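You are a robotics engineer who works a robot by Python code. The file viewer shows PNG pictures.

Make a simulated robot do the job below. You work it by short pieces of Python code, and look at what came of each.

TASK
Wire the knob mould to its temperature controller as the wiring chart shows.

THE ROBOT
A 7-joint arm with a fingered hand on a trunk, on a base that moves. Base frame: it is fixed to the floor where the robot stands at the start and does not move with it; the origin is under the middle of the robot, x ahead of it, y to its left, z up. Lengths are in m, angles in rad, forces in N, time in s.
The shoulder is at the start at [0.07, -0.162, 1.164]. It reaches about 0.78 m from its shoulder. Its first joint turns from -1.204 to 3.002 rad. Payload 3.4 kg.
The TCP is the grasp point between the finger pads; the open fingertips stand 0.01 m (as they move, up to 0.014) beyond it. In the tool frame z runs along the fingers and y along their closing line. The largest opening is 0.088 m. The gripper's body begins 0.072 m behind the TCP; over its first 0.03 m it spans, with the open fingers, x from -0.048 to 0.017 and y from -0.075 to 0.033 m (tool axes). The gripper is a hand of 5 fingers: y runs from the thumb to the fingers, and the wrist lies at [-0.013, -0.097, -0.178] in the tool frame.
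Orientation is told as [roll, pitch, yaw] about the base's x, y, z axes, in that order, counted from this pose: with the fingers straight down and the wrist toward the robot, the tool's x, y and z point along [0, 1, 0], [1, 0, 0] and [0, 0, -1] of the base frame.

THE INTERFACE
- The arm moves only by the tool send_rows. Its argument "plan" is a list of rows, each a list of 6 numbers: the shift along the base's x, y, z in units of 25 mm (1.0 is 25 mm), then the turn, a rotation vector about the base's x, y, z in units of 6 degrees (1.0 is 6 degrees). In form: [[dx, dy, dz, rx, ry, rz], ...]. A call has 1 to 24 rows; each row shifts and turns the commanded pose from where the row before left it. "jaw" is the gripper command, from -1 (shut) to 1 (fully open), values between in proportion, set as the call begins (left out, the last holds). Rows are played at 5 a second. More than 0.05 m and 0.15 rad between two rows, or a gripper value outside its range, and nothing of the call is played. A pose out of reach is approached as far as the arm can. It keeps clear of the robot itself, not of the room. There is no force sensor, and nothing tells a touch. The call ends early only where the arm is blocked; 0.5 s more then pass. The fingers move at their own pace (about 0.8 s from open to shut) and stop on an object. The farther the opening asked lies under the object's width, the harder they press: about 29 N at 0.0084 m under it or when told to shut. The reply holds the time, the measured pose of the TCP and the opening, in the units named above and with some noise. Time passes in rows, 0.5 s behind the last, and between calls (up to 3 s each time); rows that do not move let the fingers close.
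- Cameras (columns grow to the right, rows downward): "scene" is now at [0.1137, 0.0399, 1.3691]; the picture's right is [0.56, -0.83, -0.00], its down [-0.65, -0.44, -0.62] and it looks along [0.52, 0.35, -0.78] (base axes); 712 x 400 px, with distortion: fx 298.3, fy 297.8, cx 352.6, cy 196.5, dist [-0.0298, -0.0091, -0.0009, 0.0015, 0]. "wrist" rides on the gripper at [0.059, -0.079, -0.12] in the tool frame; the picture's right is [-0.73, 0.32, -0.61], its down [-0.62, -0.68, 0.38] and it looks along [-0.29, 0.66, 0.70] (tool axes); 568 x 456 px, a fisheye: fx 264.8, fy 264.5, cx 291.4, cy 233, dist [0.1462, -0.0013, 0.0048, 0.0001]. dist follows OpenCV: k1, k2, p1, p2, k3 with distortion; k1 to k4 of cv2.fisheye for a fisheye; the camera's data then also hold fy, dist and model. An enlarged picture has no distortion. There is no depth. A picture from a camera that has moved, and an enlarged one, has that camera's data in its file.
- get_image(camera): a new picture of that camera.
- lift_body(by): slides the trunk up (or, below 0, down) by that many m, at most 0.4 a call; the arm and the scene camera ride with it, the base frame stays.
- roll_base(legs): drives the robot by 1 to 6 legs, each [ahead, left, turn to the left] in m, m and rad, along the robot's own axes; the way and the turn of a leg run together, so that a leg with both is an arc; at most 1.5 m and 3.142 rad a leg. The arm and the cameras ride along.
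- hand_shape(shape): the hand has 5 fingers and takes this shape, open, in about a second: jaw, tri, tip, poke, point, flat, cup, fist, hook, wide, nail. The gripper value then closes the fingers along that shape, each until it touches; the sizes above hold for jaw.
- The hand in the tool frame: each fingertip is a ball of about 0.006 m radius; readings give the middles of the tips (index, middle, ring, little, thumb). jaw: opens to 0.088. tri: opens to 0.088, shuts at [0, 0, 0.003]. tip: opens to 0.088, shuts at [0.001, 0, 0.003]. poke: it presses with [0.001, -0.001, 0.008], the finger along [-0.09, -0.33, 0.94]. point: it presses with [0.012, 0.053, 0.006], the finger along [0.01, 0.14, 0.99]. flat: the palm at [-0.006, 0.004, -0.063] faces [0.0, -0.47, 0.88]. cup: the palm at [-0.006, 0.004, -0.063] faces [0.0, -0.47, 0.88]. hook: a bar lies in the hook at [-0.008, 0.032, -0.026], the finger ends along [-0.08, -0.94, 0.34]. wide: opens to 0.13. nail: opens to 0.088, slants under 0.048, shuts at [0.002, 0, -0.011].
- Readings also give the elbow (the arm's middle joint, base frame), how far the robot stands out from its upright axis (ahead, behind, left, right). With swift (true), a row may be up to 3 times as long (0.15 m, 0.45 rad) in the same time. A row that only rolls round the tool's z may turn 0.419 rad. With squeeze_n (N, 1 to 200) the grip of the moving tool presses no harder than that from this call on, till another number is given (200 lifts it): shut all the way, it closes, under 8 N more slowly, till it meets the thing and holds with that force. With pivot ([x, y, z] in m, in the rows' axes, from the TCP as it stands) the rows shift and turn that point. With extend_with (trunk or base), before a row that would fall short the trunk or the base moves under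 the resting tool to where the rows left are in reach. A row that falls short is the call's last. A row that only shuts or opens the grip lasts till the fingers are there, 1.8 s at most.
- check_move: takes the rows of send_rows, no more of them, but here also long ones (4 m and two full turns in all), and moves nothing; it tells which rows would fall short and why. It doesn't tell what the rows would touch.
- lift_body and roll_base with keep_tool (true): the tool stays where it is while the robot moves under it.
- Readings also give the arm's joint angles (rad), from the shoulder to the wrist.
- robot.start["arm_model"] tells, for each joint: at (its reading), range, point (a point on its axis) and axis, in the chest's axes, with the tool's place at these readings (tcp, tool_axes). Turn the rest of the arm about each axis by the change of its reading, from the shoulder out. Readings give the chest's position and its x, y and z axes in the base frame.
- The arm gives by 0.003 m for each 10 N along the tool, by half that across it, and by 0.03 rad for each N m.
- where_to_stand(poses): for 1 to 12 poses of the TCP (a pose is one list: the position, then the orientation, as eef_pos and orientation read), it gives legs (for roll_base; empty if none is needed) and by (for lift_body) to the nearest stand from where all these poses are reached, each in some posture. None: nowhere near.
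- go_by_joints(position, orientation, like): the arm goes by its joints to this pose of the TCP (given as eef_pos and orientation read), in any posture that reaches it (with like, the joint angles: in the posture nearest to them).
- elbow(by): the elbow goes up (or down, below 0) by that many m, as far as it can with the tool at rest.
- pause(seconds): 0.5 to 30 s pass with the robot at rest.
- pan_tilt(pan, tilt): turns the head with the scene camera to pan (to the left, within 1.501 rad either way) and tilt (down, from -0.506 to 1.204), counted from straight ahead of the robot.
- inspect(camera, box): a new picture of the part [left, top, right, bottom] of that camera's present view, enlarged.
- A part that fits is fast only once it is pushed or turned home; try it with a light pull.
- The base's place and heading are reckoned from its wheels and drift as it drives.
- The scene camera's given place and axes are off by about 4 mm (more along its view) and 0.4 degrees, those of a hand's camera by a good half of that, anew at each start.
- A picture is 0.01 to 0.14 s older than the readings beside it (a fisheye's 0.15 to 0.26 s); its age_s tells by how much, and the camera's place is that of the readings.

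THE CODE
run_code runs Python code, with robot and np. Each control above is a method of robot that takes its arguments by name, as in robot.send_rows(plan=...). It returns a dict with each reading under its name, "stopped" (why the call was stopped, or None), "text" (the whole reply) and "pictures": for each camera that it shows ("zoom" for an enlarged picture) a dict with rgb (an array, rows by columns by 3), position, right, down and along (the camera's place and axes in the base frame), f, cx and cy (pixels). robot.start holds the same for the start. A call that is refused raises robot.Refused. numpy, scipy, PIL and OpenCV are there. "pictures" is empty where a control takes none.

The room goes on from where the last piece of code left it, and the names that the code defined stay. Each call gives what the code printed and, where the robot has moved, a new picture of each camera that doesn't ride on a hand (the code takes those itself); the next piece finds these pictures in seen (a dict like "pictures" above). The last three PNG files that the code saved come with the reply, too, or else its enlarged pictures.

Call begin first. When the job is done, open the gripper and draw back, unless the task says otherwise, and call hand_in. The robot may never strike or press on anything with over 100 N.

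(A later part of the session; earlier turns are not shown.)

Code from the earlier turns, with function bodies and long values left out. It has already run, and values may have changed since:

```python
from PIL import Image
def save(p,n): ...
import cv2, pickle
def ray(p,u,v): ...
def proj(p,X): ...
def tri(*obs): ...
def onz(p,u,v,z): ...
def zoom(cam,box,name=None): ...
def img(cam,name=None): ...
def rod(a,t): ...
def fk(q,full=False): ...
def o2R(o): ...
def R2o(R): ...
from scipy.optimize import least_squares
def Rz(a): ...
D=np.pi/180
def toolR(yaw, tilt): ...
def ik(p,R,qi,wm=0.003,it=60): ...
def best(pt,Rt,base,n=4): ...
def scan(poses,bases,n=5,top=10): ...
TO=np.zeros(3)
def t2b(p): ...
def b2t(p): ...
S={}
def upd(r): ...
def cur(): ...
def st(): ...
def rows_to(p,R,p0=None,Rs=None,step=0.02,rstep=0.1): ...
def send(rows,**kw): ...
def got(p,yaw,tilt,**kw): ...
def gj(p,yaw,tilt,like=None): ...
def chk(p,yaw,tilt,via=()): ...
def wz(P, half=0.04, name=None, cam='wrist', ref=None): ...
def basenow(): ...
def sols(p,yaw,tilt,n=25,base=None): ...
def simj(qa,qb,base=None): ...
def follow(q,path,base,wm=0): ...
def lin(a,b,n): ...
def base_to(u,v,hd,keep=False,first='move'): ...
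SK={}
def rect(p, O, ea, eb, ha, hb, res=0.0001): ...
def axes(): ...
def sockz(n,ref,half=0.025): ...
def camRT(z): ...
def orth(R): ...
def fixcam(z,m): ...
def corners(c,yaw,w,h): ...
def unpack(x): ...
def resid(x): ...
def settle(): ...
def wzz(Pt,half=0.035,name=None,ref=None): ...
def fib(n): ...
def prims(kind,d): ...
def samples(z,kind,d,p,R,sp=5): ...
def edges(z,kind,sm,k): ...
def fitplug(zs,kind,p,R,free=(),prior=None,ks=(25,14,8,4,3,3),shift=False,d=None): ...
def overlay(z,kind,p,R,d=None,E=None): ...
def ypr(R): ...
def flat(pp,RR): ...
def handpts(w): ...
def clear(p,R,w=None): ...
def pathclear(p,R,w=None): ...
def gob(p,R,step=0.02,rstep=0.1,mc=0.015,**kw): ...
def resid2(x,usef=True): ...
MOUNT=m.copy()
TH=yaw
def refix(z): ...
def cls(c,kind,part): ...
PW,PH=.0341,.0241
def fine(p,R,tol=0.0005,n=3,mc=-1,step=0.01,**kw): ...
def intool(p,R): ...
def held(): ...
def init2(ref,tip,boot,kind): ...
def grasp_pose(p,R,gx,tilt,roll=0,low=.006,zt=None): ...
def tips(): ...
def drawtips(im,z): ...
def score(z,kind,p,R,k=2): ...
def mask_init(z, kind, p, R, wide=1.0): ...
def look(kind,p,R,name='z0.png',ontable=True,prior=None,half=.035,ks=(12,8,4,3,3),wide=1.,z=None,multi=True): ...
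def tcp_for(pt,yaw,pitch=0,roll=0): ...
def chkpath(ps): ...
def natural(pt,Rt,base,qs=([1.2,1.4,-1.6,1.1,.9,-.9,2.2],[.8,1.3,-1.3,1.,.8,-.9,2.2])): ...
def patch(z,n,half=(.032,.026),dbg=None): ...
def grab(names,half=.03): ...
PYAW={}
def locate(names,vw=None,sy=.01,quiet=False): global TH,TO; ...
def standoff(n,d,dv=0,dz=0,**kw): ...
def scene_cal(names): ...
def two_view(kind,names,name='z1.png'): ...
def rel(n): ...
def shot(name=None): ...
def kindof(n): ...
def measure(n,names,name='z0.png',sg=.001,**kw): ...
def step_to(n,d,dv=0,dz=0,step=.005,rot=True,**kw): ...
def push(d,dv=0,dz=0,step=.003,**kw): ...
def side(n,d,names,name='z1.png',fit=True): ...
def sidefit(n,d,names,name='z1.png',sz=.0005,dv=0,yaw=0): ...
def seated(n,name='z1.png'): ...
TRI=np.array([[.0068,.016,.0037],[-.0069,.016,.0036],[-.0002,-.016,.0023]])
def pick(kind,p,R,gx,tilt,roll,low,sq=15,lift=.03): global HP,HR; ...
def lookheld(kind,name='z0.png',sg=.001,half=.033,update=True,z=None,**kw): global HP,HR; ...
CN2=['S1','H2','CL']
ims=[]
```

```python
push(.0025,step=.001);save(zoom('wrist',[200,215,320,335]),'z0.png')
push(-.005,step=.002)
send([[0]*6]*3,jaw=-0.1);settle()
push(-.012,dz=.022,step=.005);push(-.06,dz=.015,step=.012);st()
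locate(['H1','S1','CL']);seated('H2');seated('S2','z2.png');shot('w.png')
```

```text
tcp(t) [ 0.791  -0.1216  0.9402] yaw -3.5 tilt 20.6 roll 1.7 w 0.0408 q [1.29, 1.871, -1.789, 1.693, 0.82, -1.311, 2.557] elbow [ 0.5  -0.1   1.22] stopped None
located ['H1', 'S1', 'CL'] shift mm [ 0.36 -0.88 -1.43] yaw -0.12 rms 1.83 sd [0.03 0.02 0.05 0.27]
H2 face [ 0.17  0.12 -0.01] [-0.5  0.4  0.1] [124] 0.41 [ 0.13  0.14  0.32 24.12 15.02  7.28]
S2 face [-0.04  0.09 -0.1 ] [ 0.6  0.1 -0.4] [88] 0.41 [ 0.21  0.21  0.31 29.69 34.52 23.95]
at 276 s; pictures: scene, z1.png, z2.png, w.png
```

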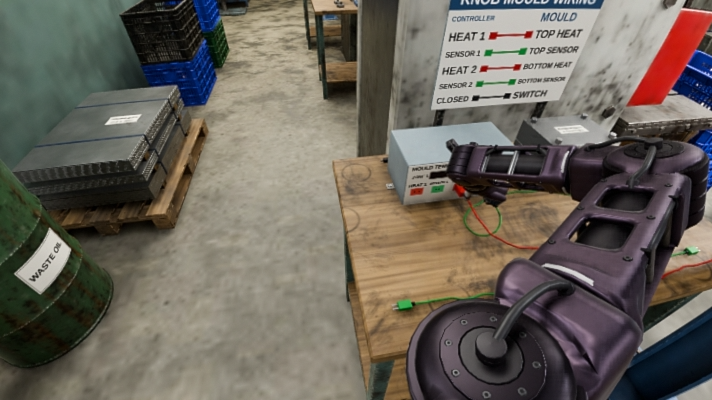

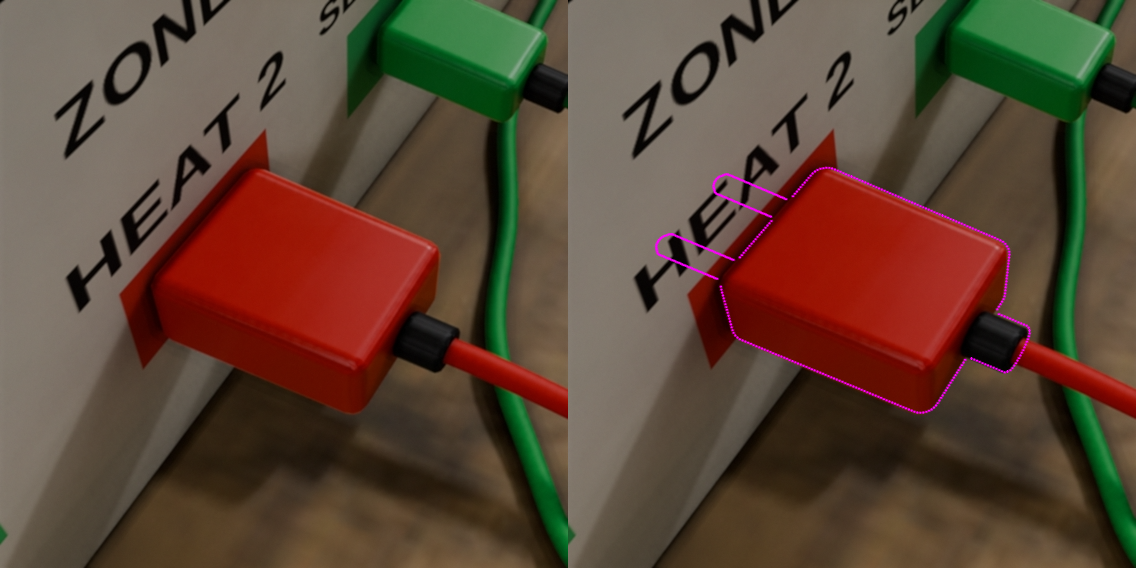

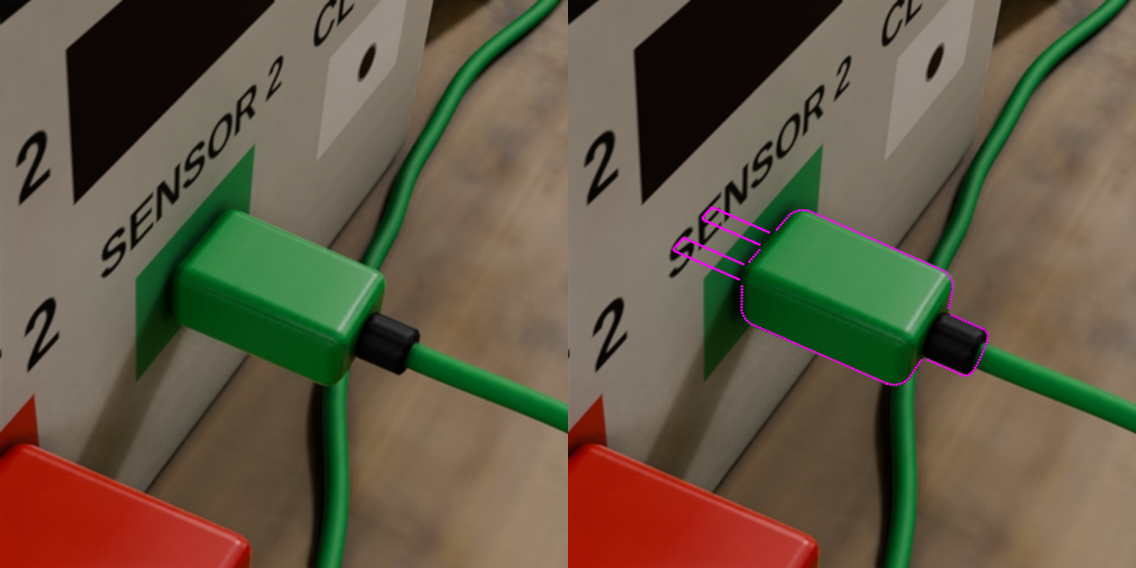

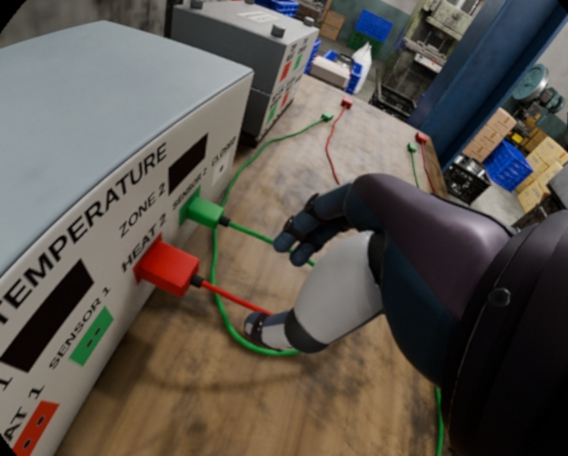

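```python
def onpanel(z,u,v,n='H2'):
    o,d=ray(z,u,v);o=b2t(o);d=Rz(-TH)@d;return o+d*(SK[n][0]-o[0])/d[0]
ref=fixcam(shot(),MOUNT)
print([onpanel(ref,*uv) for uv in[(168,167),(207,134),(206,158),(169,193),(85,259),(92,289),(2,366)]])
SZ={}
def patch(z,n,dbg=None):
    U,V,Z=axes();res=1e-4;w0,h0=SZ.get(n,(PW,PH));half=(w0/2+.015,h0/2+.014)
    if n in PYAW: V=Rz(PYAW[n])@V
    im,X=rect(z,t2b(SK[n]),-V,-Z,*half,res);f=cv2.GaussianBlur(im.astype(np.float32),(0,0),1.0)
    if dbg: Image.fromarray(im).save(dbg)
    valid=im.max(2)>0;H,W=valid.shape
    if n[0]=='Z':
        s=-f.mean(2);s[~valid]=-100;ins=np.median(s[H//2-50:H//2+50,W//2-150:W//2+150]);outs=np.percentile(s[valid],25)
    elif n in('CL','SW'):
        s=f.mean(2);g=cv2.GaussianBlur(s,(0,0),3)
        cen=g[H//2-70:H//2+70,W//2-110:W//2+110];ins=np.percentile(cen,60)
        outs=np.percentile(np.r_[g[H//2+170:H//2+215,W//2-150:W//2+150].ravel(),g[H//2-60:H//2+100,W//2-260:W//2-230].ravel(),g[H//2-60:H//2+100,W//2+230:W//2+260].ravel()],60)
    else:
        s=f[...,0]-f[...,1] if (n[0]=='H' or n[1]=='H') else f[...,1]-f[...,0]
        ins=np.percentile(s[H//2-100:H//2+100,W//2-150:W//2+150],70);outs=np.percentile(s[valid],30)
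    m=(s>(ins+outs)/2).astype(np.uint8);m=cv2.morphologyEx(m,cv2.MORPH_OPEN,np.ones((5,5),np.uint8))
    cs,_=cv2.findContours(m,cv2.RETR_EXTERNAL,cv2.CHAIN_APPROX_NONE)
    if not cs: return None
    c=max(cs,key=cv2.contourArea);ar=cv2.contourArea(c);x,y,w,h=cv2.boundingRect(c);a0=w0*h0*1e8
    if not(.6*a0<ar<1.5*a0) or x<2 or y<2 or x+w>W-2 or y+h>H-2: return None
    c=c[:,0,:].astype(float);cx,cy=x+w/2,y+h/2
    if (cv2.erode(valid.astype(np.uint8),np.ones((7,7),np.uint8))[c[:,1].astype(int),c[:,0].astype(int)]==0).mean()>.05: return None
    def side_(sel,ax,sg):
        q=c[sel];o=1-ax
        pp=np.polyfit(q[:,o],q[:,ax]+.5*sg,1);rs=np.abs(np.polyval(pp,q[:,o])-q[:,ax]-.5*sg)
        return pp,np.percentile(rs,95)
    mx=np.abs(c[:,0]-cx)<.38*w;my=np.abs(c[:,1]-cy)<.33*h
    (Tt,e1),(Bt,e2),(L,e3),(Rr,e4)=side_(mx&(c[:,1]<cy),1,-1),side_(mx&(c[:,1]>cy),1,1),side_(my&(c[:,0]<cx),0,-1),side_(my&(c[:,0]>cx),0,1)
    if max(e1,e2,e3,e4)>3.5: return None
    out=[]
    for hh,vv in((Tt,L),(Tt,Rr),(Bt,Rr),(Bt,L)):
        xx=(vv[0]*hh[1]+vv[1])/(1-vv[0]*hh[0]);yy=hh[0]*xx+hh[1]
        out.append(X[0,0]+xx*res*(-V)+yy*res*(-Z))
    return proj(z,np.array(out))
def cor(n): return corners(SK[n],PYAW.get(n,0),*SZ.get(n,(PW,PH)))
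def grab(names,half=.03):
    ref=shot();vw=[]
    for n in names:
        u,v=proj(ref,t2b(SK[n]))[0]
        if not(15<u<553 and 15<v<441): continue
        z=fixcam(wz(t2b(SK[n]),half*(1.25 if n[0]=='Z' else 1),ref=ref),MOUNT);c=patch(z,n)
        if c is not None: vw.append((n,z,c))
    return vw
def locate(names,vw=None,sy=.01,st_=.02):
    global TH,TO
    vw=vw or grab(names)
    if not vw: print('no patches');return vw
    c0=np.mean([SK[n] for n,_,_ in vw],0);cb=t2b(c0)
    def f(x):
        r=[]
        for n,z,c in vw:
            X=(cor(n)-c0)@Rz(TH+x[3]).T+cb+x[:3]
            r+=list(((proj(z,X)-c)/z['f']/.0005).ravel())
        return np.r_[r,x[3]/sy,x[:3]/st_]
    s=least_squares(f,np.zeros(4),x_scale=1e-3,loss='soft_l1',f_scale=2);x=s.x
    print('located',[w[0] for w in vw],'shift mm',(Rz(-TH)@x[:3]*1000).round(2),'yaw',round(x[3]/D,2),'rms',np.sqrt((s.fun**2).mean()).round(2))
    TH=TH+x[3];TO=cb+x[:3]-Rz(TH)@c0
    return vw
def scene_cal(names):
    ref=img('scene');vw=[]
    for n in names:
        z=wz(t2b(SK[n]),.06,cam='scene',ref=ref);c=patch(z,n)
        if c is not None: vw.append((n,z,c))
    if not vw: print('scene: no patches');return ref,None
    def f(x): return np.r_[np.concatenate([((proj(fixcam(z,x),cor(n)@Rz(TH).T+TO)-c)/z['f']/.0004).ravel() for n,z,c in vw]),(x-[0,-.0025,-.001,.005,0,-.001])/[.002,.002,.002,.003,.003,.003]]
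    s=least_squares(f,np.zeros(6),x_scale=1e-3);print('scene',[w[0] for w in vw],(s.x*1000).round(1),'rms',np.sqrt((s.fun**2).mean()).round(2))
    return ref,s.x
got([.73,-.06,1.0],35,25);settle();locate(['H1','S1','CL']);shot('w.png')
```

```text
[array([ 0.8777, -0.1495,  0.9644]), array([ 0.8777, -0.1977,  0.9625]), array([ 0.8777, -0.2014,  0.9383]), array([ 0.8777, -0.1502,  0.9421]), array([ 0.8777, -0.0803,  0.9602]), array([ 0.8777, -0.0758,  0.9376]), array([ 0.8777, -0.0276,  0.9589])]
located ['H1', 'S1', 'CL'] shift mm [-0.18  0.32  0.17] yaw 0.03 rms 0.64
at 279 s; pictures: scene, w.png
```

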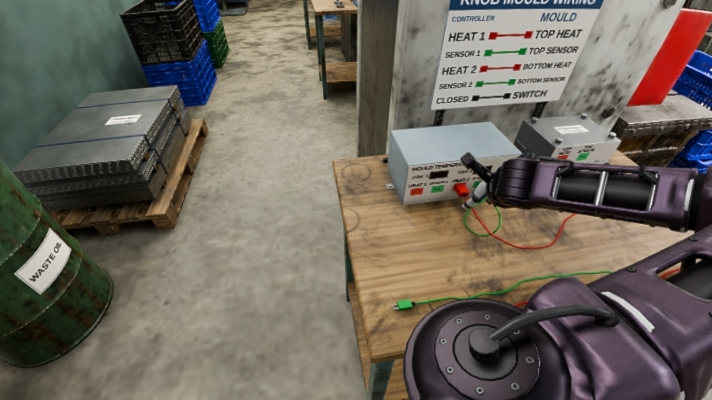

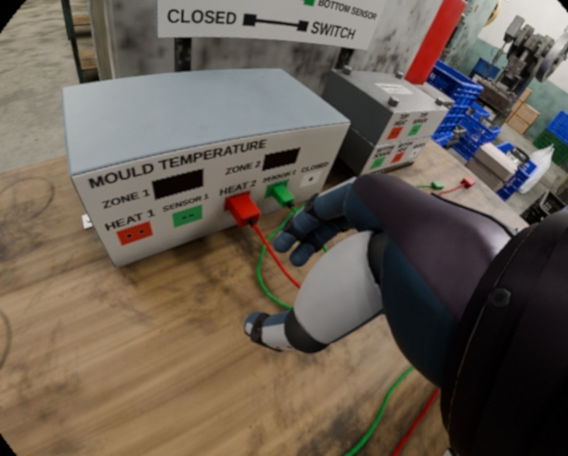

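```python
SK['Z1']=np.array([SK['H1'][0],-.054,.950]);SK['Z2']=np.array([SK['H1'][0],-.175,.951]);SZ['Z1']=SZ['Z2']=(.052,.024)
acc={'Z1':[],'Z2':[]}
for k in range(3):
    if k==1: got([.76,-.08,.97],25,30);settle()
    if k==2: got([.75,-.12,.97],30,30);settle()
    locate(['H1','S1','CL'])
    for n,z,c in grab(['Z1','Z2']):
        X=np.array([onpanel(z,*uv) for uv in c]);acc[n].append(np.r_[X.mean(0),(X[0,1]+X[3,1]-X[1,1]-X[2,1])/2,(X[0,2]+X[1,2]-X[2,2]-X[3,2])/2]);print(n,acc[n][-1]*1000)
for n in acc:
    a=np.mean(acc[n],0);SK[n]=a[:3];SZ[n]=tuple(a[3:])
locate(['H1','S1','CL','Z1','Z2']);locate(['Z1','Z2']);print(basenow())
```

```text
located ['H1', 'S1', 'CL'] shift mm [ 0.04 -0.01 -0.05] yaw -0.01 rms 0.53
Z1 [877.7034 -53.7    951.7     49.7     23.9   ]
Z2 [ 877.7034 -174.7194  951.5479   49.9387   23.9958]
located ['H1', 'S1', 'CL'] shift mm [-1.2  -0.14  0.42] yaw 0.0 rms 0.81
Z1 [877.7034 -53.6    951.7     49.7     23.9   ]
Z2 [ 877.7034 -174.55    951.55     50.       24.    ]
located ['H1', 'S1', 'CL'] shift mm [ 0.43  0.79 -0.38] yaw -0.16 rms 0.89
Z1 [877.7034 -53.8    951.65    49.7     24.    ]
Z2 [ 877.7034 -174.8469  951.45     50.0062   24.    ]
located ['H1', 'S1', 'CL', 'Z1', 'Z2'] shift mm [-0.05 -0.03  0.04] yaw 0.0 rms 0.96
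located ['Z1', 'Z2'] shift mm [ 0.03 -0.04 -0.03] yaw -0.01 rms 0.36
(np.float64(0.20108224438455366), np.float64(0.2455102013033394), np.float64(0.7054422593160722), np.float64(1.2123777154746422))
at 282 s; pictures: scene, 778_zoom.png, 780_zoom.png, 781_zoom.png
```

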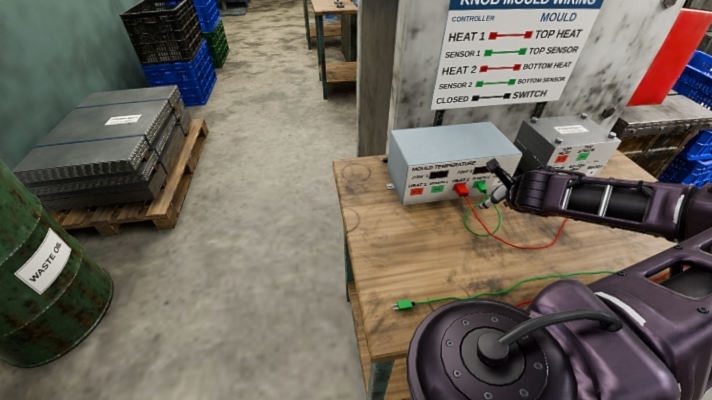

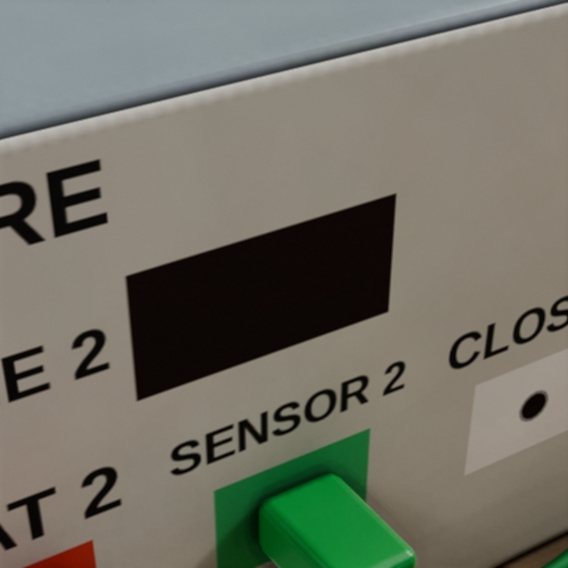

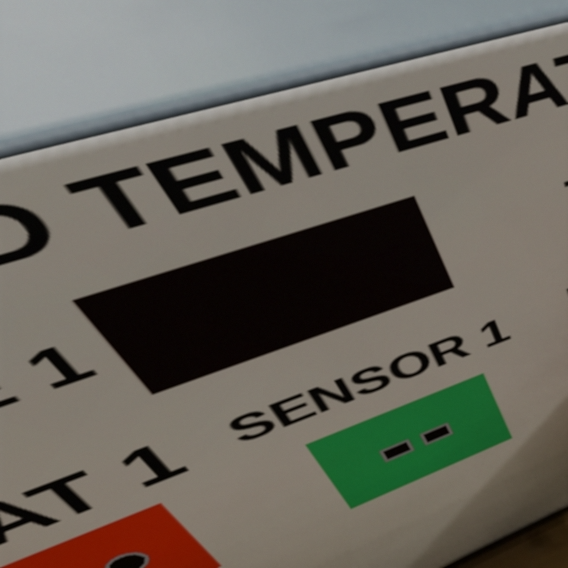

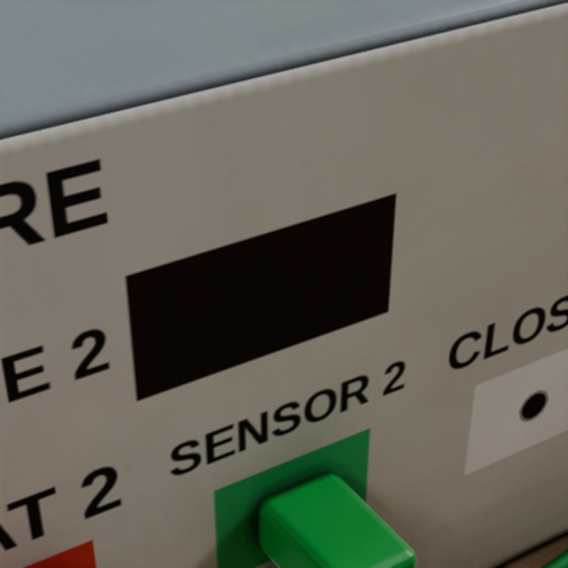

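```python
def nat(p,y,tt,b):
    return natural(p,toolR(y*D,tt*D),b,qs=([1.2,1.4,-1.6,1.1,.9,-.9,2.2],[1.,1.8,-1.5,2.,.6,-.6,1.6]))
res=[]
for ub in(.05,.12,.2):
  for vb in(.3,.38,.45):
    for hd in(10,25,40):
      for zc in(1.21,1.3):
        b=(ub,vb,hd*D,zc);o=[nat([.592,.115,.862],90,14,b),nat([.6,.115,.93],90,14,b),nat([.56,.02,.865],90,22,b),nat([.7,.03,.95],50,14,b),nat([.78,-.06,.93],0,14,b),nat([.865,-.06,.904],0,14,b)]
        res.append((round(min(a[0] for a in o),2),round(min(a[0] for a in o[:4]),2),ub,vb,hd,zc,[round(float(a[0]),2) for a in o]))
res.sort(key=lambda r:-r[0])
for r in res[:6]: print(r)
res.sort(key=lambda r:-r[1])
for r in res[:6]: print(r)
```

```text
(np.float64(0.17), np.float64(0.22), 0.2, 0.38, 25, 1.21, [0.34, 0.22, 0.33, 0.47, 0.17, 0.29])
(np.float64(0.13), np.float64(0.13), 0.2, 0.38, 40, 1.21, [0.19, 0.13, 0.14, 0.29, 0.47, 0.39])
(np.float64(0.05), np.float64(0.05), 0.2, 0.3, 40, 1.21, [0.18, 0.05, 0.07, 0.28, 0.26, 0.26])
(np.float64(0.03), np.float64(0.23), 0.2, 0.38, 10, 1.21, [0.35, 0.23, 0.64, 0.46, 0.08, 0.03])
(np.float64(-0.25), np.float64(0.12), 0.2, 0.3, 10, 1.3, [0.47, 0.28, 0.12, 0.33, 0.07, -0.25])
(-1, np.float64(0.35), 0.05, 0.3, 10, 1.21, [0.73, 0.62, 0.83, 0.35, -1.0, -1.0])
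(-1, np.float64(0.7), 0.05, 0.38, 25, 1.3, [1.02, 0.87, 0.7, 0.8, -1.0, -1.0])
(-1, np.float64(0.67), 0.05, 0.38, 10, 1.3, [0.95, 0.95, 0.68, 0.67, -1.0, -1.0])
(-1, np.float64(0.63), 0.05, 0.45, 25, 1.21, [0.84, 0.77, 0.63, 0.72, -1.0, -1.0])
(-1, np.float64(0.63), 0.12, 0.45, 10, 1.3, [0.93, 0.85, 0.63, 0.81, -1.0, -1.0])
(-1, np.float64(0.62), 0.12, 0.38, 10, 1.3, [0.84, 0.67, 0.96, 0.62, -1.0, -1.0])
(-1, np.float64(0.61), 0.05, 0.38, 25, 1.21, [0.79, 0.7, 0.83, 0.61, -1.0, -1.0])
at 282 s; pictures: none, as the robot has not moved
```

```python
got([.74,-.08,1.0],55,20,jaw=-0.25)
base_to(.08,.38,30);st()
upd(robot.pan_tilt(pan=-55*D,tilt=0.8))
TRI[:,1]=[.013,.013,-.013]
p1,R1_=t2b([.592,.128,.858]),Rz(TH+90*D)
gp,gR=grasp_pose(p1,R1_,.016,14,4,.0062)
gob(gp+[0,0,.06],gR);settle();st()
ref=fixcam(shot('w.png'),MOUNT)
p1,R1_,z=look('g',p1,R1_,half=.045,wide=1.6)
```

```text
base [0.0792 0.3763] 30.0 None
tcp(t) [ 0.5495 -0.0437  0.9978] yaw 44.7 tilt 20.2 roll 0.2 w 0.0308 q [0.901, 2.286, -1.635, 1.97, 0.81, -0.372, 1.861] elbow [ 0.22 -0.01  1.32] stopped None
tip heights [9.4 6.2 7.3]
tcp(t) [0.5917 0.1141 0.9236] yaw 90.1 tilt 13.8 roll 4.2 w 0.0308 q [0.97, 1.95, -1.698, 1.99, 0.456, -0.236, 1.59] elbow [ 0.3  -0.02  1.26] stopped None
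plug [0.5939 0.1251 0.8584] [89.5 -0.2 -0.1] [136] 0.47 [ 0.36  0.16  0.83 23.   22.8  12.05]
at 290 s; pictures: scene, w.png, z0.png
```

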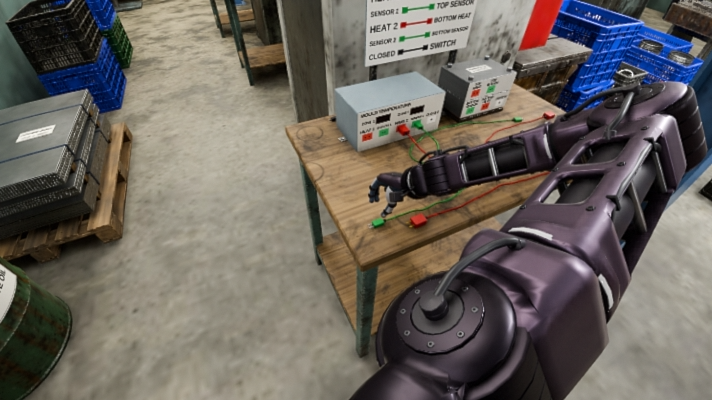

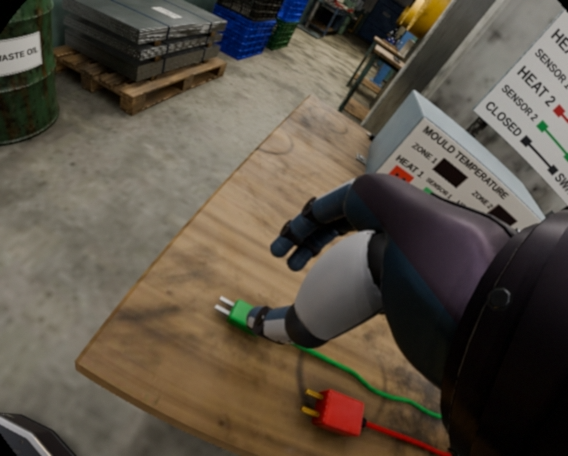

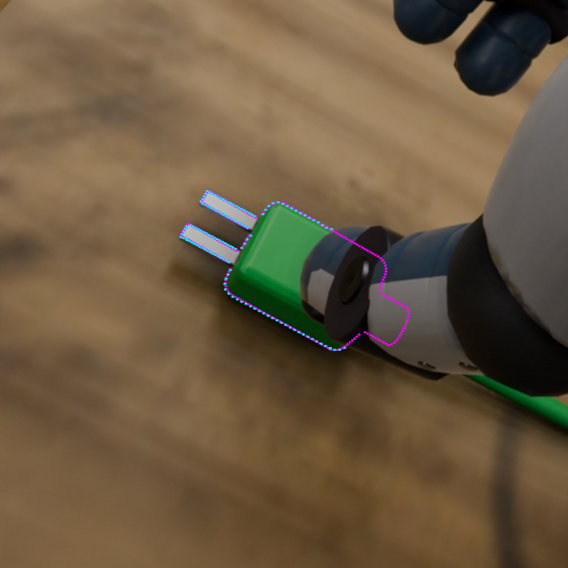

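```python
pick('g',p1,R1_,.0155,14,4,.0057,sq=15)
```

```text
tip heights [8.9 5.7 6.8]
plug [0.5955 0.1261 0.8577] [89.8 -0.6 -0.3] [190] 0.67 [ 0.37  0.16  0.65 18.27 19.16 12.64]
tip heights [8.9 5.7 6.8]
tcp(t) [0.5941 0.1073 0.8613] yaw 89.5 tilt 14.1 roll 4.1 w 0.0316 q [1.388, 1.852, -2.173, 1.847, 0.178, -0.218, 1.768] elbow [ 0.32 -0.03  1.21] stopped None
0.0112 [ 0.0072  0.0104  0.0027 -0.0076  0.0096  0.0032  0.0008 -0.0145  0.0021]
plug [0.5935 0.1251 0.8584] [90.8 -0.3 -0.9] [173] 0.62 [ 0.39  0.17  0.64 17.47 19.15 13.43]
grip in plug [-15.8  -0.3   0.8]
plug [0.591  0.1224 0.8865] [91.7 -1.  -1.5] [186] 0.63 [ 0.41  0.19  0.69 19.67 23.18 15.55]
 slip mm [-0.2  -0.28  0.07] deg(plug axes) [-0.6 -0.9  0.9] grip in plug [-15.9   0.4   0.9]
0.0118
at 298 s; pictures: scene, z0.png, z1.png, z2.png
```

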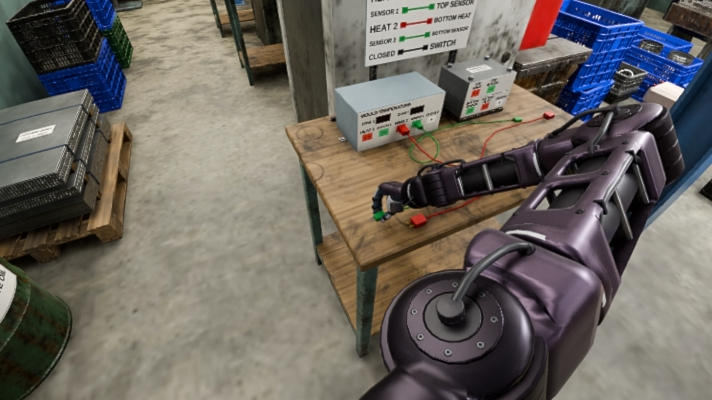

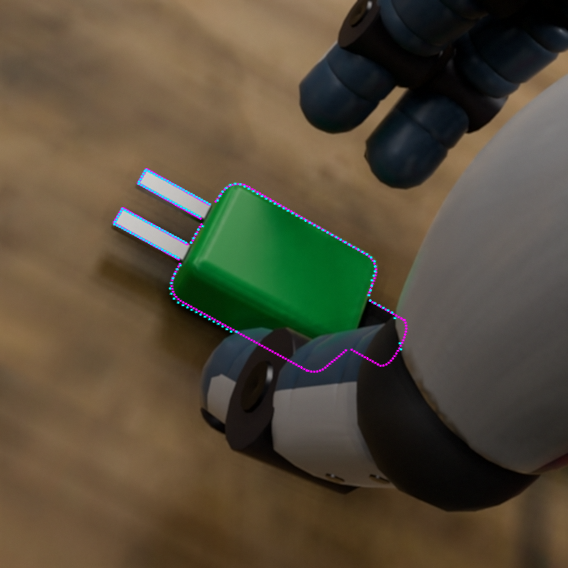

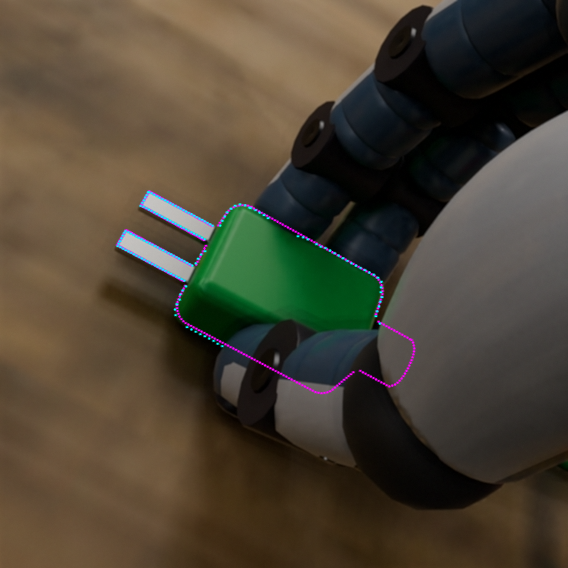

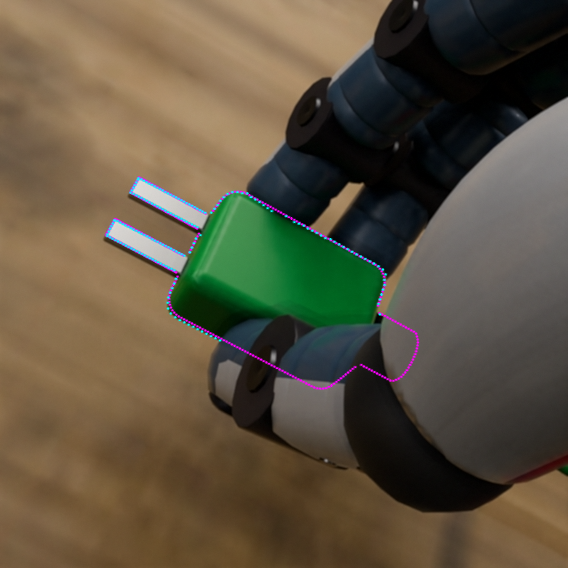

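```python
path=[tcp_for([.68,.10,.93],65),tcp_for([.745,.02,.94],30)]
if chkpath(path):
    for pp,RR in path: gob(pp,RR,step=.015,rstep=.08)
    st();base_to(.205,.38,38,keep=True);st()
    path=[tcp_for([.79,-.06,.925],0)]
    if chkpath(path+[tcp_for(SK['S1']+[.01,0,0],0)]):
        gob(*path[0],step=.015,rstep=.08);settle();st()
        LM=['H1','S1','CL','Z1','Z2'];locate(LM,sy=.03);measure('S1',LM);shot('w.png')
upd(robot.pan_tilt(pan=-40*D,tilt=0.7));
```

```text
every row is in reach

tcp(t) [0.732  0.0094 0.9432] yaw 28.0 tilt 13.2 roll 2.7 w 0.0118 q [1.108, 1.571, -1.478, 1.431, 0.833, -1.04, 1.885] elbow [0.4  0.02 1.2 ] stopped None
base [0.2009 0.3786] 38.0 None
tcp(t) [0.7307 0.0095 0.9435] yaw 28.0 tilt 13.1 roll 2.5 w 0.0112 q [1.056, 2.086, -1.744, 1.962, 0.654, -0.93, 2.253] elbow [0.44 0.   1.28] stopped None
every row is in reach

tcp(t) [ 0.7727 -0.0625  0.9283] yaw -1.6 tilt 12.8 roll 2.7 w 0.0117 q [1.07, 1.847, -1.707, 1.491, 0.96, -1.122, 2.33] elbow [0.51 0.02 1.24] stopped None
located ['H1', 'S1', 'CL', 'Z1', 'Z2'] shift mm [ 1.06  2.18 -0.11] yaw 0.21 rms 1.11
located ['H1', 'S1', 'CL', 'Z1', 'Z2'] shift mm [ 0.01  0.01 -0.  ] yaw -0.0 rms 1.05
plug [ 0.7901 -0.0616  0.9248] [-3.7 -0.9  0.2] [180] 0.63 [ 0.17  0.42  0.71 22.02 20.39 14.89]
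 slip mm [ 0.5   0.89 -0.5 ] deg(plug axes) [ 0.1 -1.  -3.8] grip in plug [-15.2   0.9   0.1]
  rel mm: tip [-75.6  -2.5  23.6] face [-87.6  -1.7  23.4] ypr [-3.7 -0.9  0.2] w 0.0117
at 310 s; pictures: scene, z0.png, w.png
```

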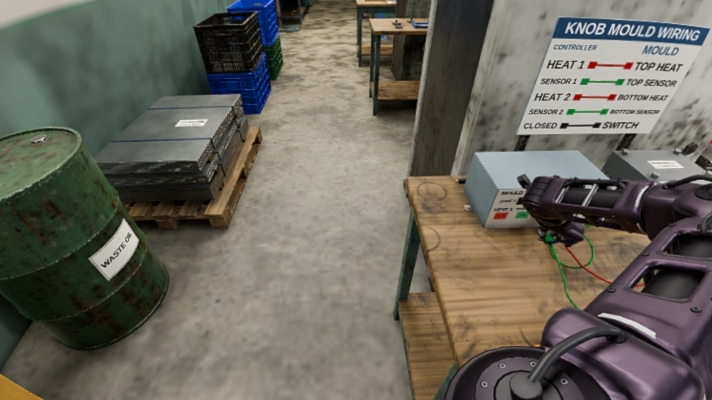

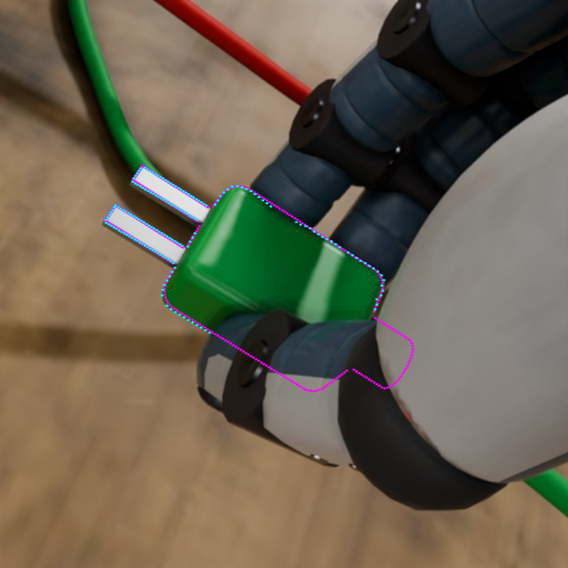

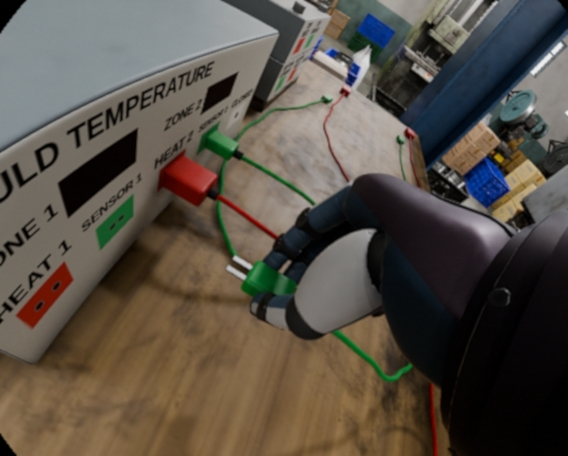

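```python
LM=['H1','S1','Z1','Z2']
step_to('S1',.068,step=.008);measure('S1',LM,multi=False)
step_to('S1',.042);measure('S1',LM,multi=False);st()
p2,R2=two_view('g',['H1','Z1'])
```

```text
located ['H1', 'S1', 'Z1', 'Z2'] shift mm [-0.79 -0.98 -0.1 ] yaw 0.05 rms 0.99
plug [ 0.8106 -0.0577  0.9013] [ 4.2 -1.2  0.3] [179] 0.61 [ 0.19  0.44  0.76 23.41 18.77 14.54]
 slip mm [-0.65 -0.97 -0.39] deg(plug axes) [ 0.3 -1.1  4.3] grip in plug [-15.7   0.2   0.7]
  rel mm: tip [-55.1   3.    0.2] face [-67.1   2.1  -0.1] ypr [ 4.2 -1.2  0.3] w 0.0118
located ['H1', 'S1', 'Z1', 'Z2'] shift mm [ 0.04 -0.3   0.34] yaw 0.0 rms 1.82
plug [ 0.8357 -0.0597  0.9016] [ 0.1  0.2 -0.4] [181] 0.63 [ 0.15  0.48  0.79 24.06 20.3  15.21]
 slip mm [-0.14  0.08  0.24] deg(plug axes) [-0.4  0.1  0.2] grip in plug [-15.6   0.3   0.9]
  rel mm: tip [-30.    0.2   0.2] face [-42.    0.1   0.2] ypr [ 0.1  0.2 -0.4] w 0.0117
tcp(t) [ 0.8197 -0.062   0.9053] yaw -2.4 tilt 10.8 roll 3.1 w 0.0117 q [1.068, 1.642, -1.712, 1.176, 1.052, -1.096, 2.203] elbow [0.55 0.05 1.21] stopped None
scene ['H1'] [ 0.1 -2.5 -0.7  5.  -0.3 -1.4] rms 0.19
two-view [ 0.8357 -0.0602  0.9008] [-1.6  2.7 -1.1] [204, 46] 0.73 [ 0.11  0.24  0.4  19.48 15.2  11.65] diff [-0.01 -0.49 -0.82]
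at 314 s; pictures: scene, z0.png, z1.png
```

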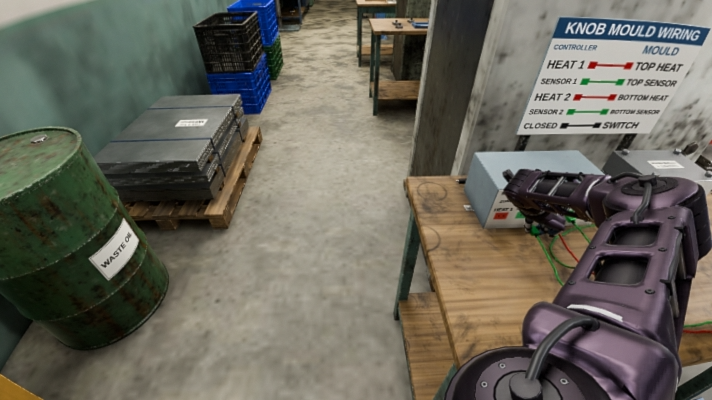

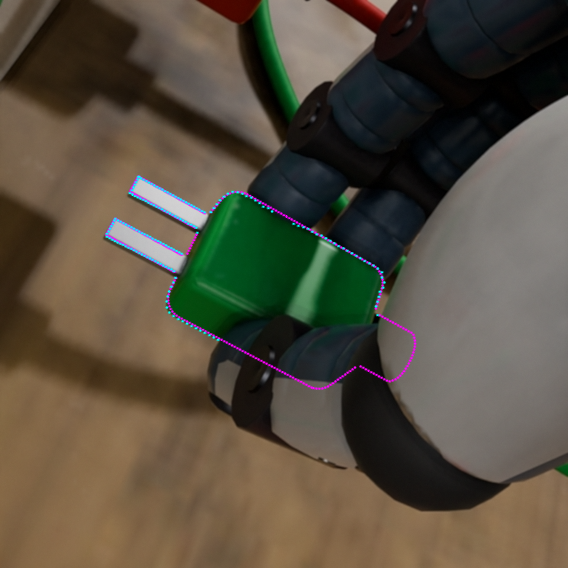

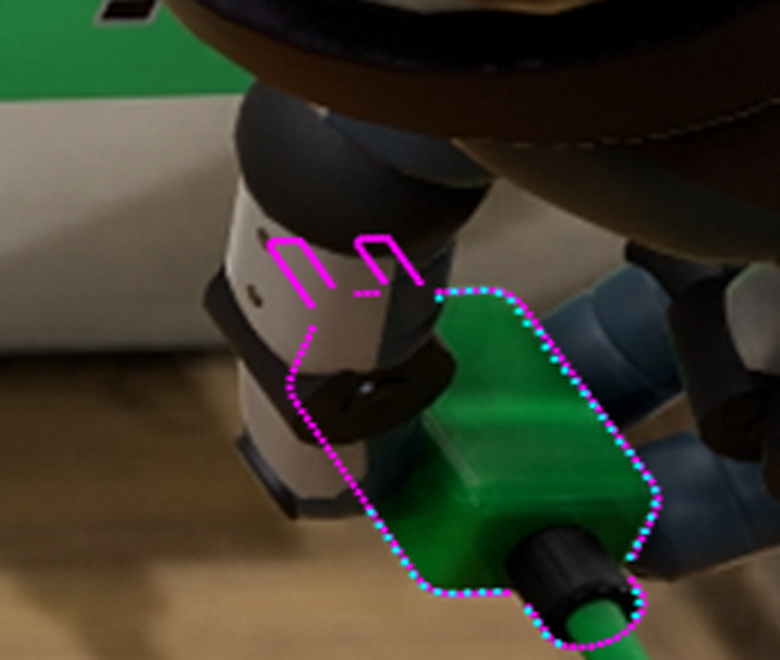

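```python
push(.016,dv=.0002,dz=.0009,step=.004);measure('S1',LM,multi=False,update=False)
push(.012,dz=.0003,step=.004);w0=zoom('wrist',[200,215,320,335])
push(.008,dv=.0008,step=.002);w1=zoom('wrist',[200,215,320,335]);shot();rel('S1')
Image.fromarray(np.hstack([w0['rgb'],w1['rgb']])).save('z2.png')
sidefit('S1',.006,['H1'],'z1.png');
```

```text
located ['Z1'] shift mm [ 0.8  -1.69 -1.85] yaw -0.06 rms 0.71
plug [ 0.8514 -0.0579  0.9043] [ 0.6 -0.4 -0.3] [177] 0.59 [ 0.15  0.5   0.83 24.27 19.86 14.98]
 slip mm [ 0.   -0.07 -0.11] deg(plug axes) [ 0.1 -0.5  0.4] grip in plug [-15.6   0.4   1. ]
  rel mm: tip [-14.3   2.    2.8] face [-26.3   1.9   2.9] ypr [ 0.2  0.1 -0.4] w 0.0117
  rel mm: tip [2.3 2.9 5.6] face [-9.7  2.9  5.7] ypr [ 0.1  0.3 -0.5] w 0.0112
scene ['H1'] [ 0.5 -2.2 -0.6  4.6  0.1 -1.2] rms 0.32
side fit face [-3.9 -0.3  0. ] tip [ 8.   1.1 -0. ] [ 6.8  0.2 -0.7] [29] 0.57 [ 1.32  0.89  0.5  43.44 48.4  52.27]
at 320 s; pictures: scene, z0.png, z2.png, z1.png
```

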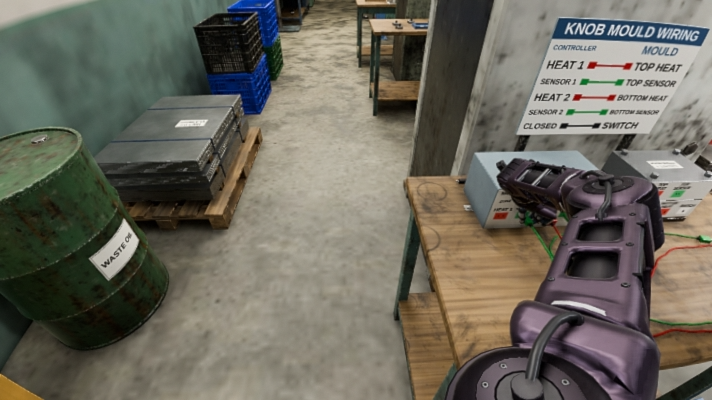

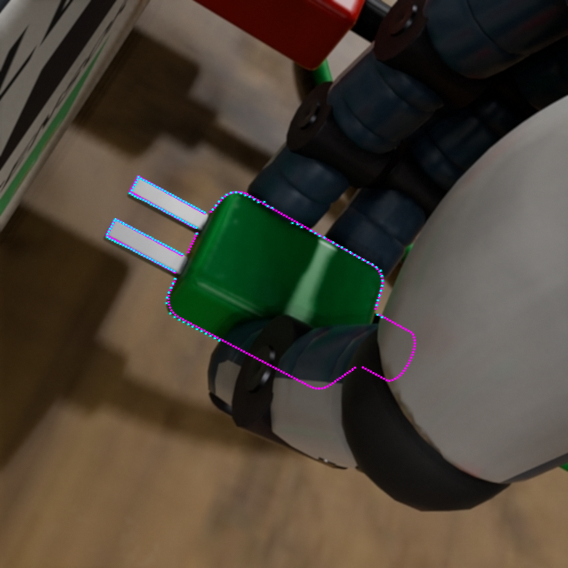

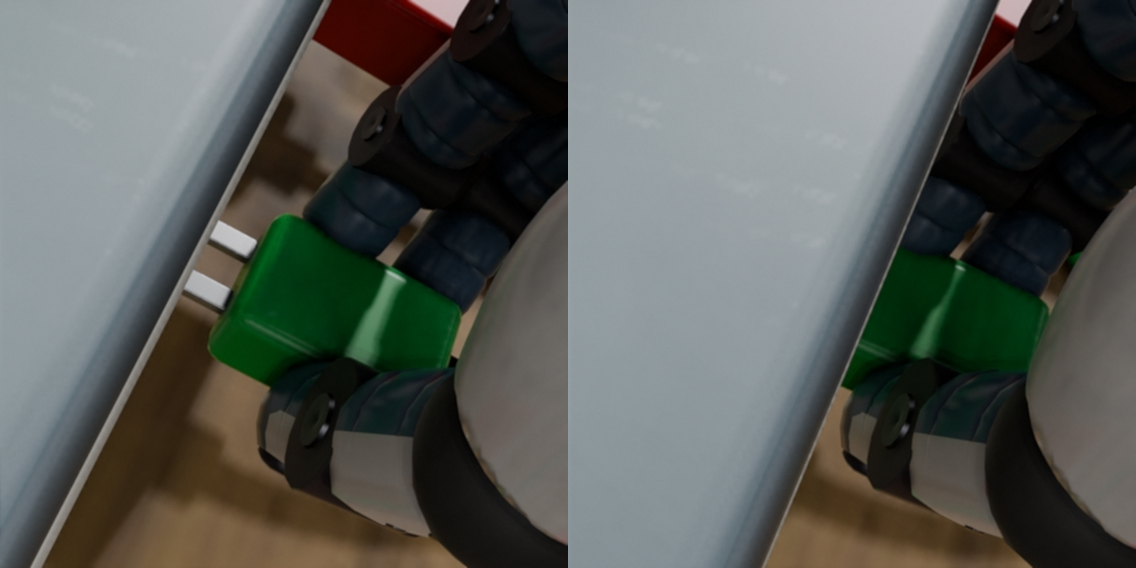

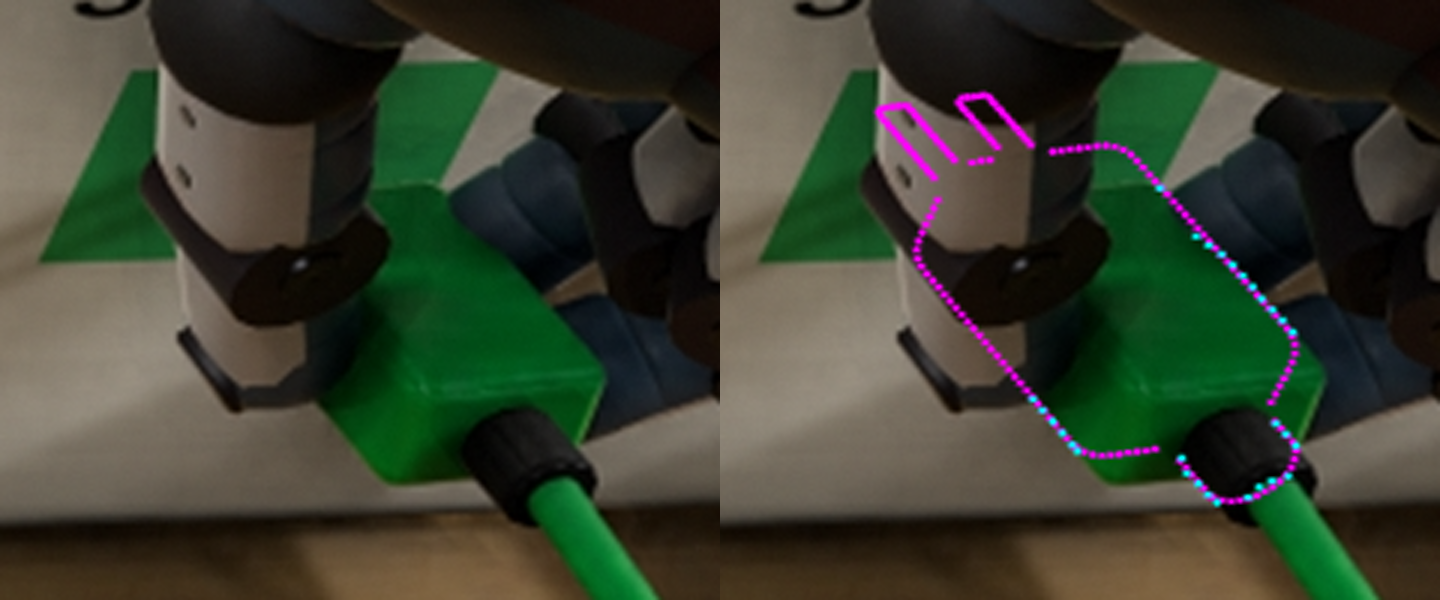

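```python
p2,R2=sidefit('S1',.0105,['H1'],'z1.png',yaw=5,sz=.001);st();print(S['fingertips'])
z=side('S1',.012,['H1'],'z0.png')
```

```text
scene ['H1'] [ 0.5 -2.2 -0.6  4.6  0.1 -1.1] rms 0.32
side fit face [-8.2 -1.2  0.1] tip [ 3.8 -0.2 -0.2] [ 4.9  1.4 -0.4] [40] 0.51 [ 1.5   0.72  0.99 40.84 40.25 44.64]
tcp(t) [ 0.852  -0.0592  0.9108] yaw -2.5 tilt 10.6 roll 3.1 w 0.0112 q [1.08, 1.515, -1.681, 0.939, 1.11, -1.087, 2.065] elbow [0.58 0.08 1.19] stopped None
[[0.0066, 0.008, 0.003], [-0.0071, 0.0094, 0.004], [-0.0206, -0.0028, -0.0556], [-0.0307, -0.0051, -0.0588], [-0.0027, -0.0152, 0.002]]
scene ['H1'] [ 0.5 -2.2 -0.6  4.6  0.1 -1.2] rms 0.32
at 320 s; pictures: z1.png, z0.png
```

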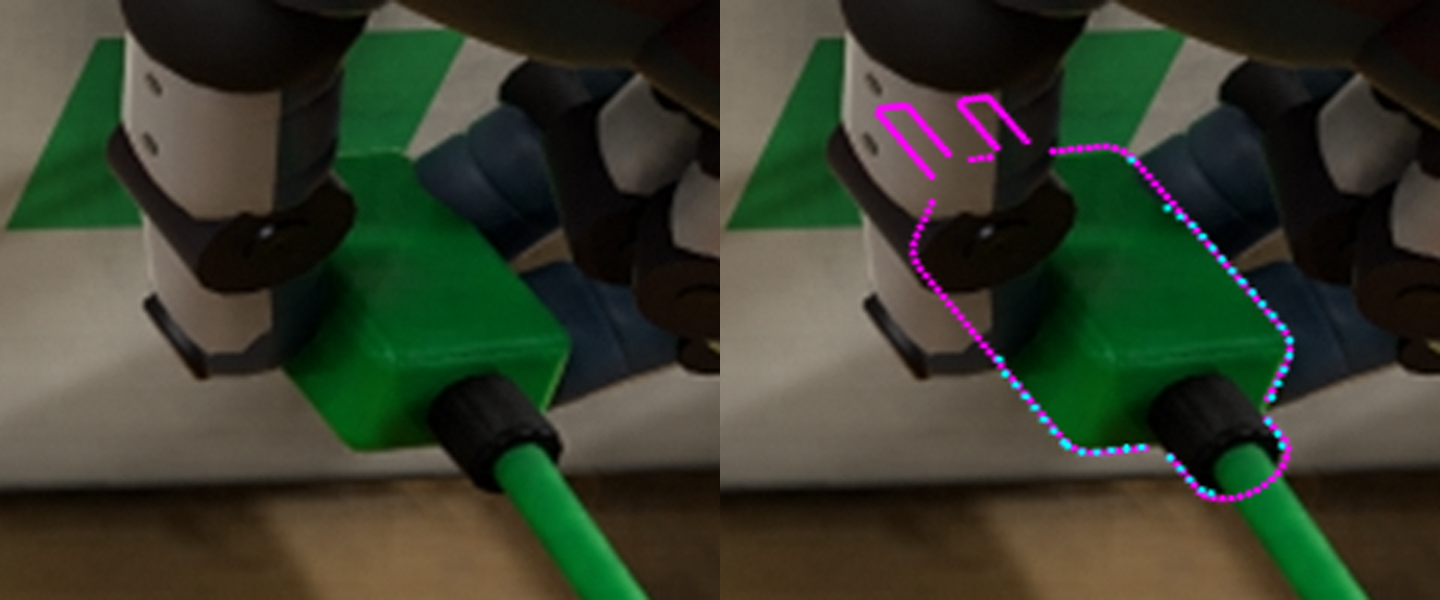

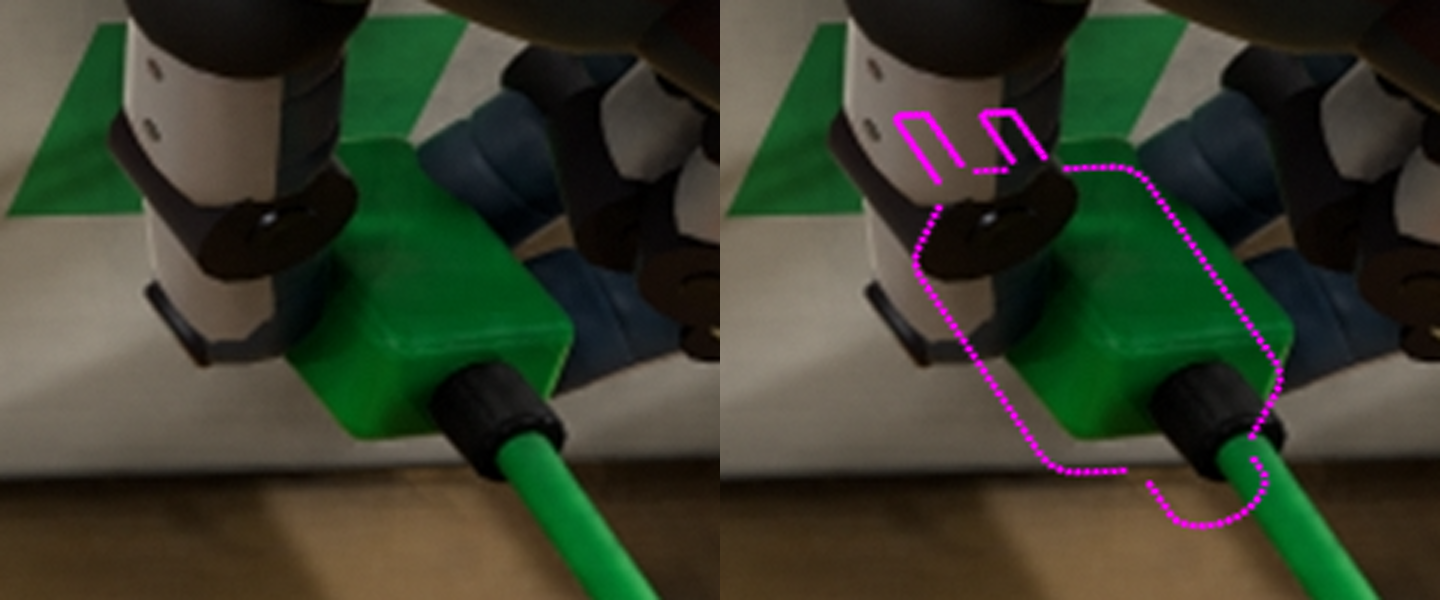

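```python
push(.001,dv=.002,step=.0015);sidefit('S1',.009,['H1'],'z0.png',yaw=2,sz=.001)
w0=zoom('wrist',[200,215,320,335])
push(.003,dv=.0003,step=.0015);sidefit('S1',.008,['H1'],'z1.png',yaw=2,sz=.001)
w1=zoom('wrist',[200,215,320,335]);Image.fromarray(np.hstack([w0['rgb'],w1['rgb']])).save('z2.png');shot();rel('S1')
```

```text
scene ['H1'] [ 0.5 -2.2 -0.6  4.5  0.2 -1.2] rms 0.31
side fit face [-7.8 -0.7  0.1] tip [ 4.2 -0.3 -0.2] [ 2.3  1.4 -0.3] [39] 0.49 [ 1.52  0.71  0.99 40.93 41.44 43.43]
scene ['H1'] [ 0.5 -2.3 -0.7  4.7  0.  -0.9] rms 0.3
side fit face [-5.8 -0.3  0. ] tip [ 6.1  1.3 -0.3] [7.3 1.8 0.6] [44] 0.58 [ 1.45  0.73  0.99 38.37 41.92 47.71]
  rel mm: tip [5.5 3.5 3.9] face [-6.5  3.5  4. ] ypr [ 0.1  0.2 -0.5] w 0.0106
at 323 s; pictures: scene, z0.png, z1.png, z2.png
```

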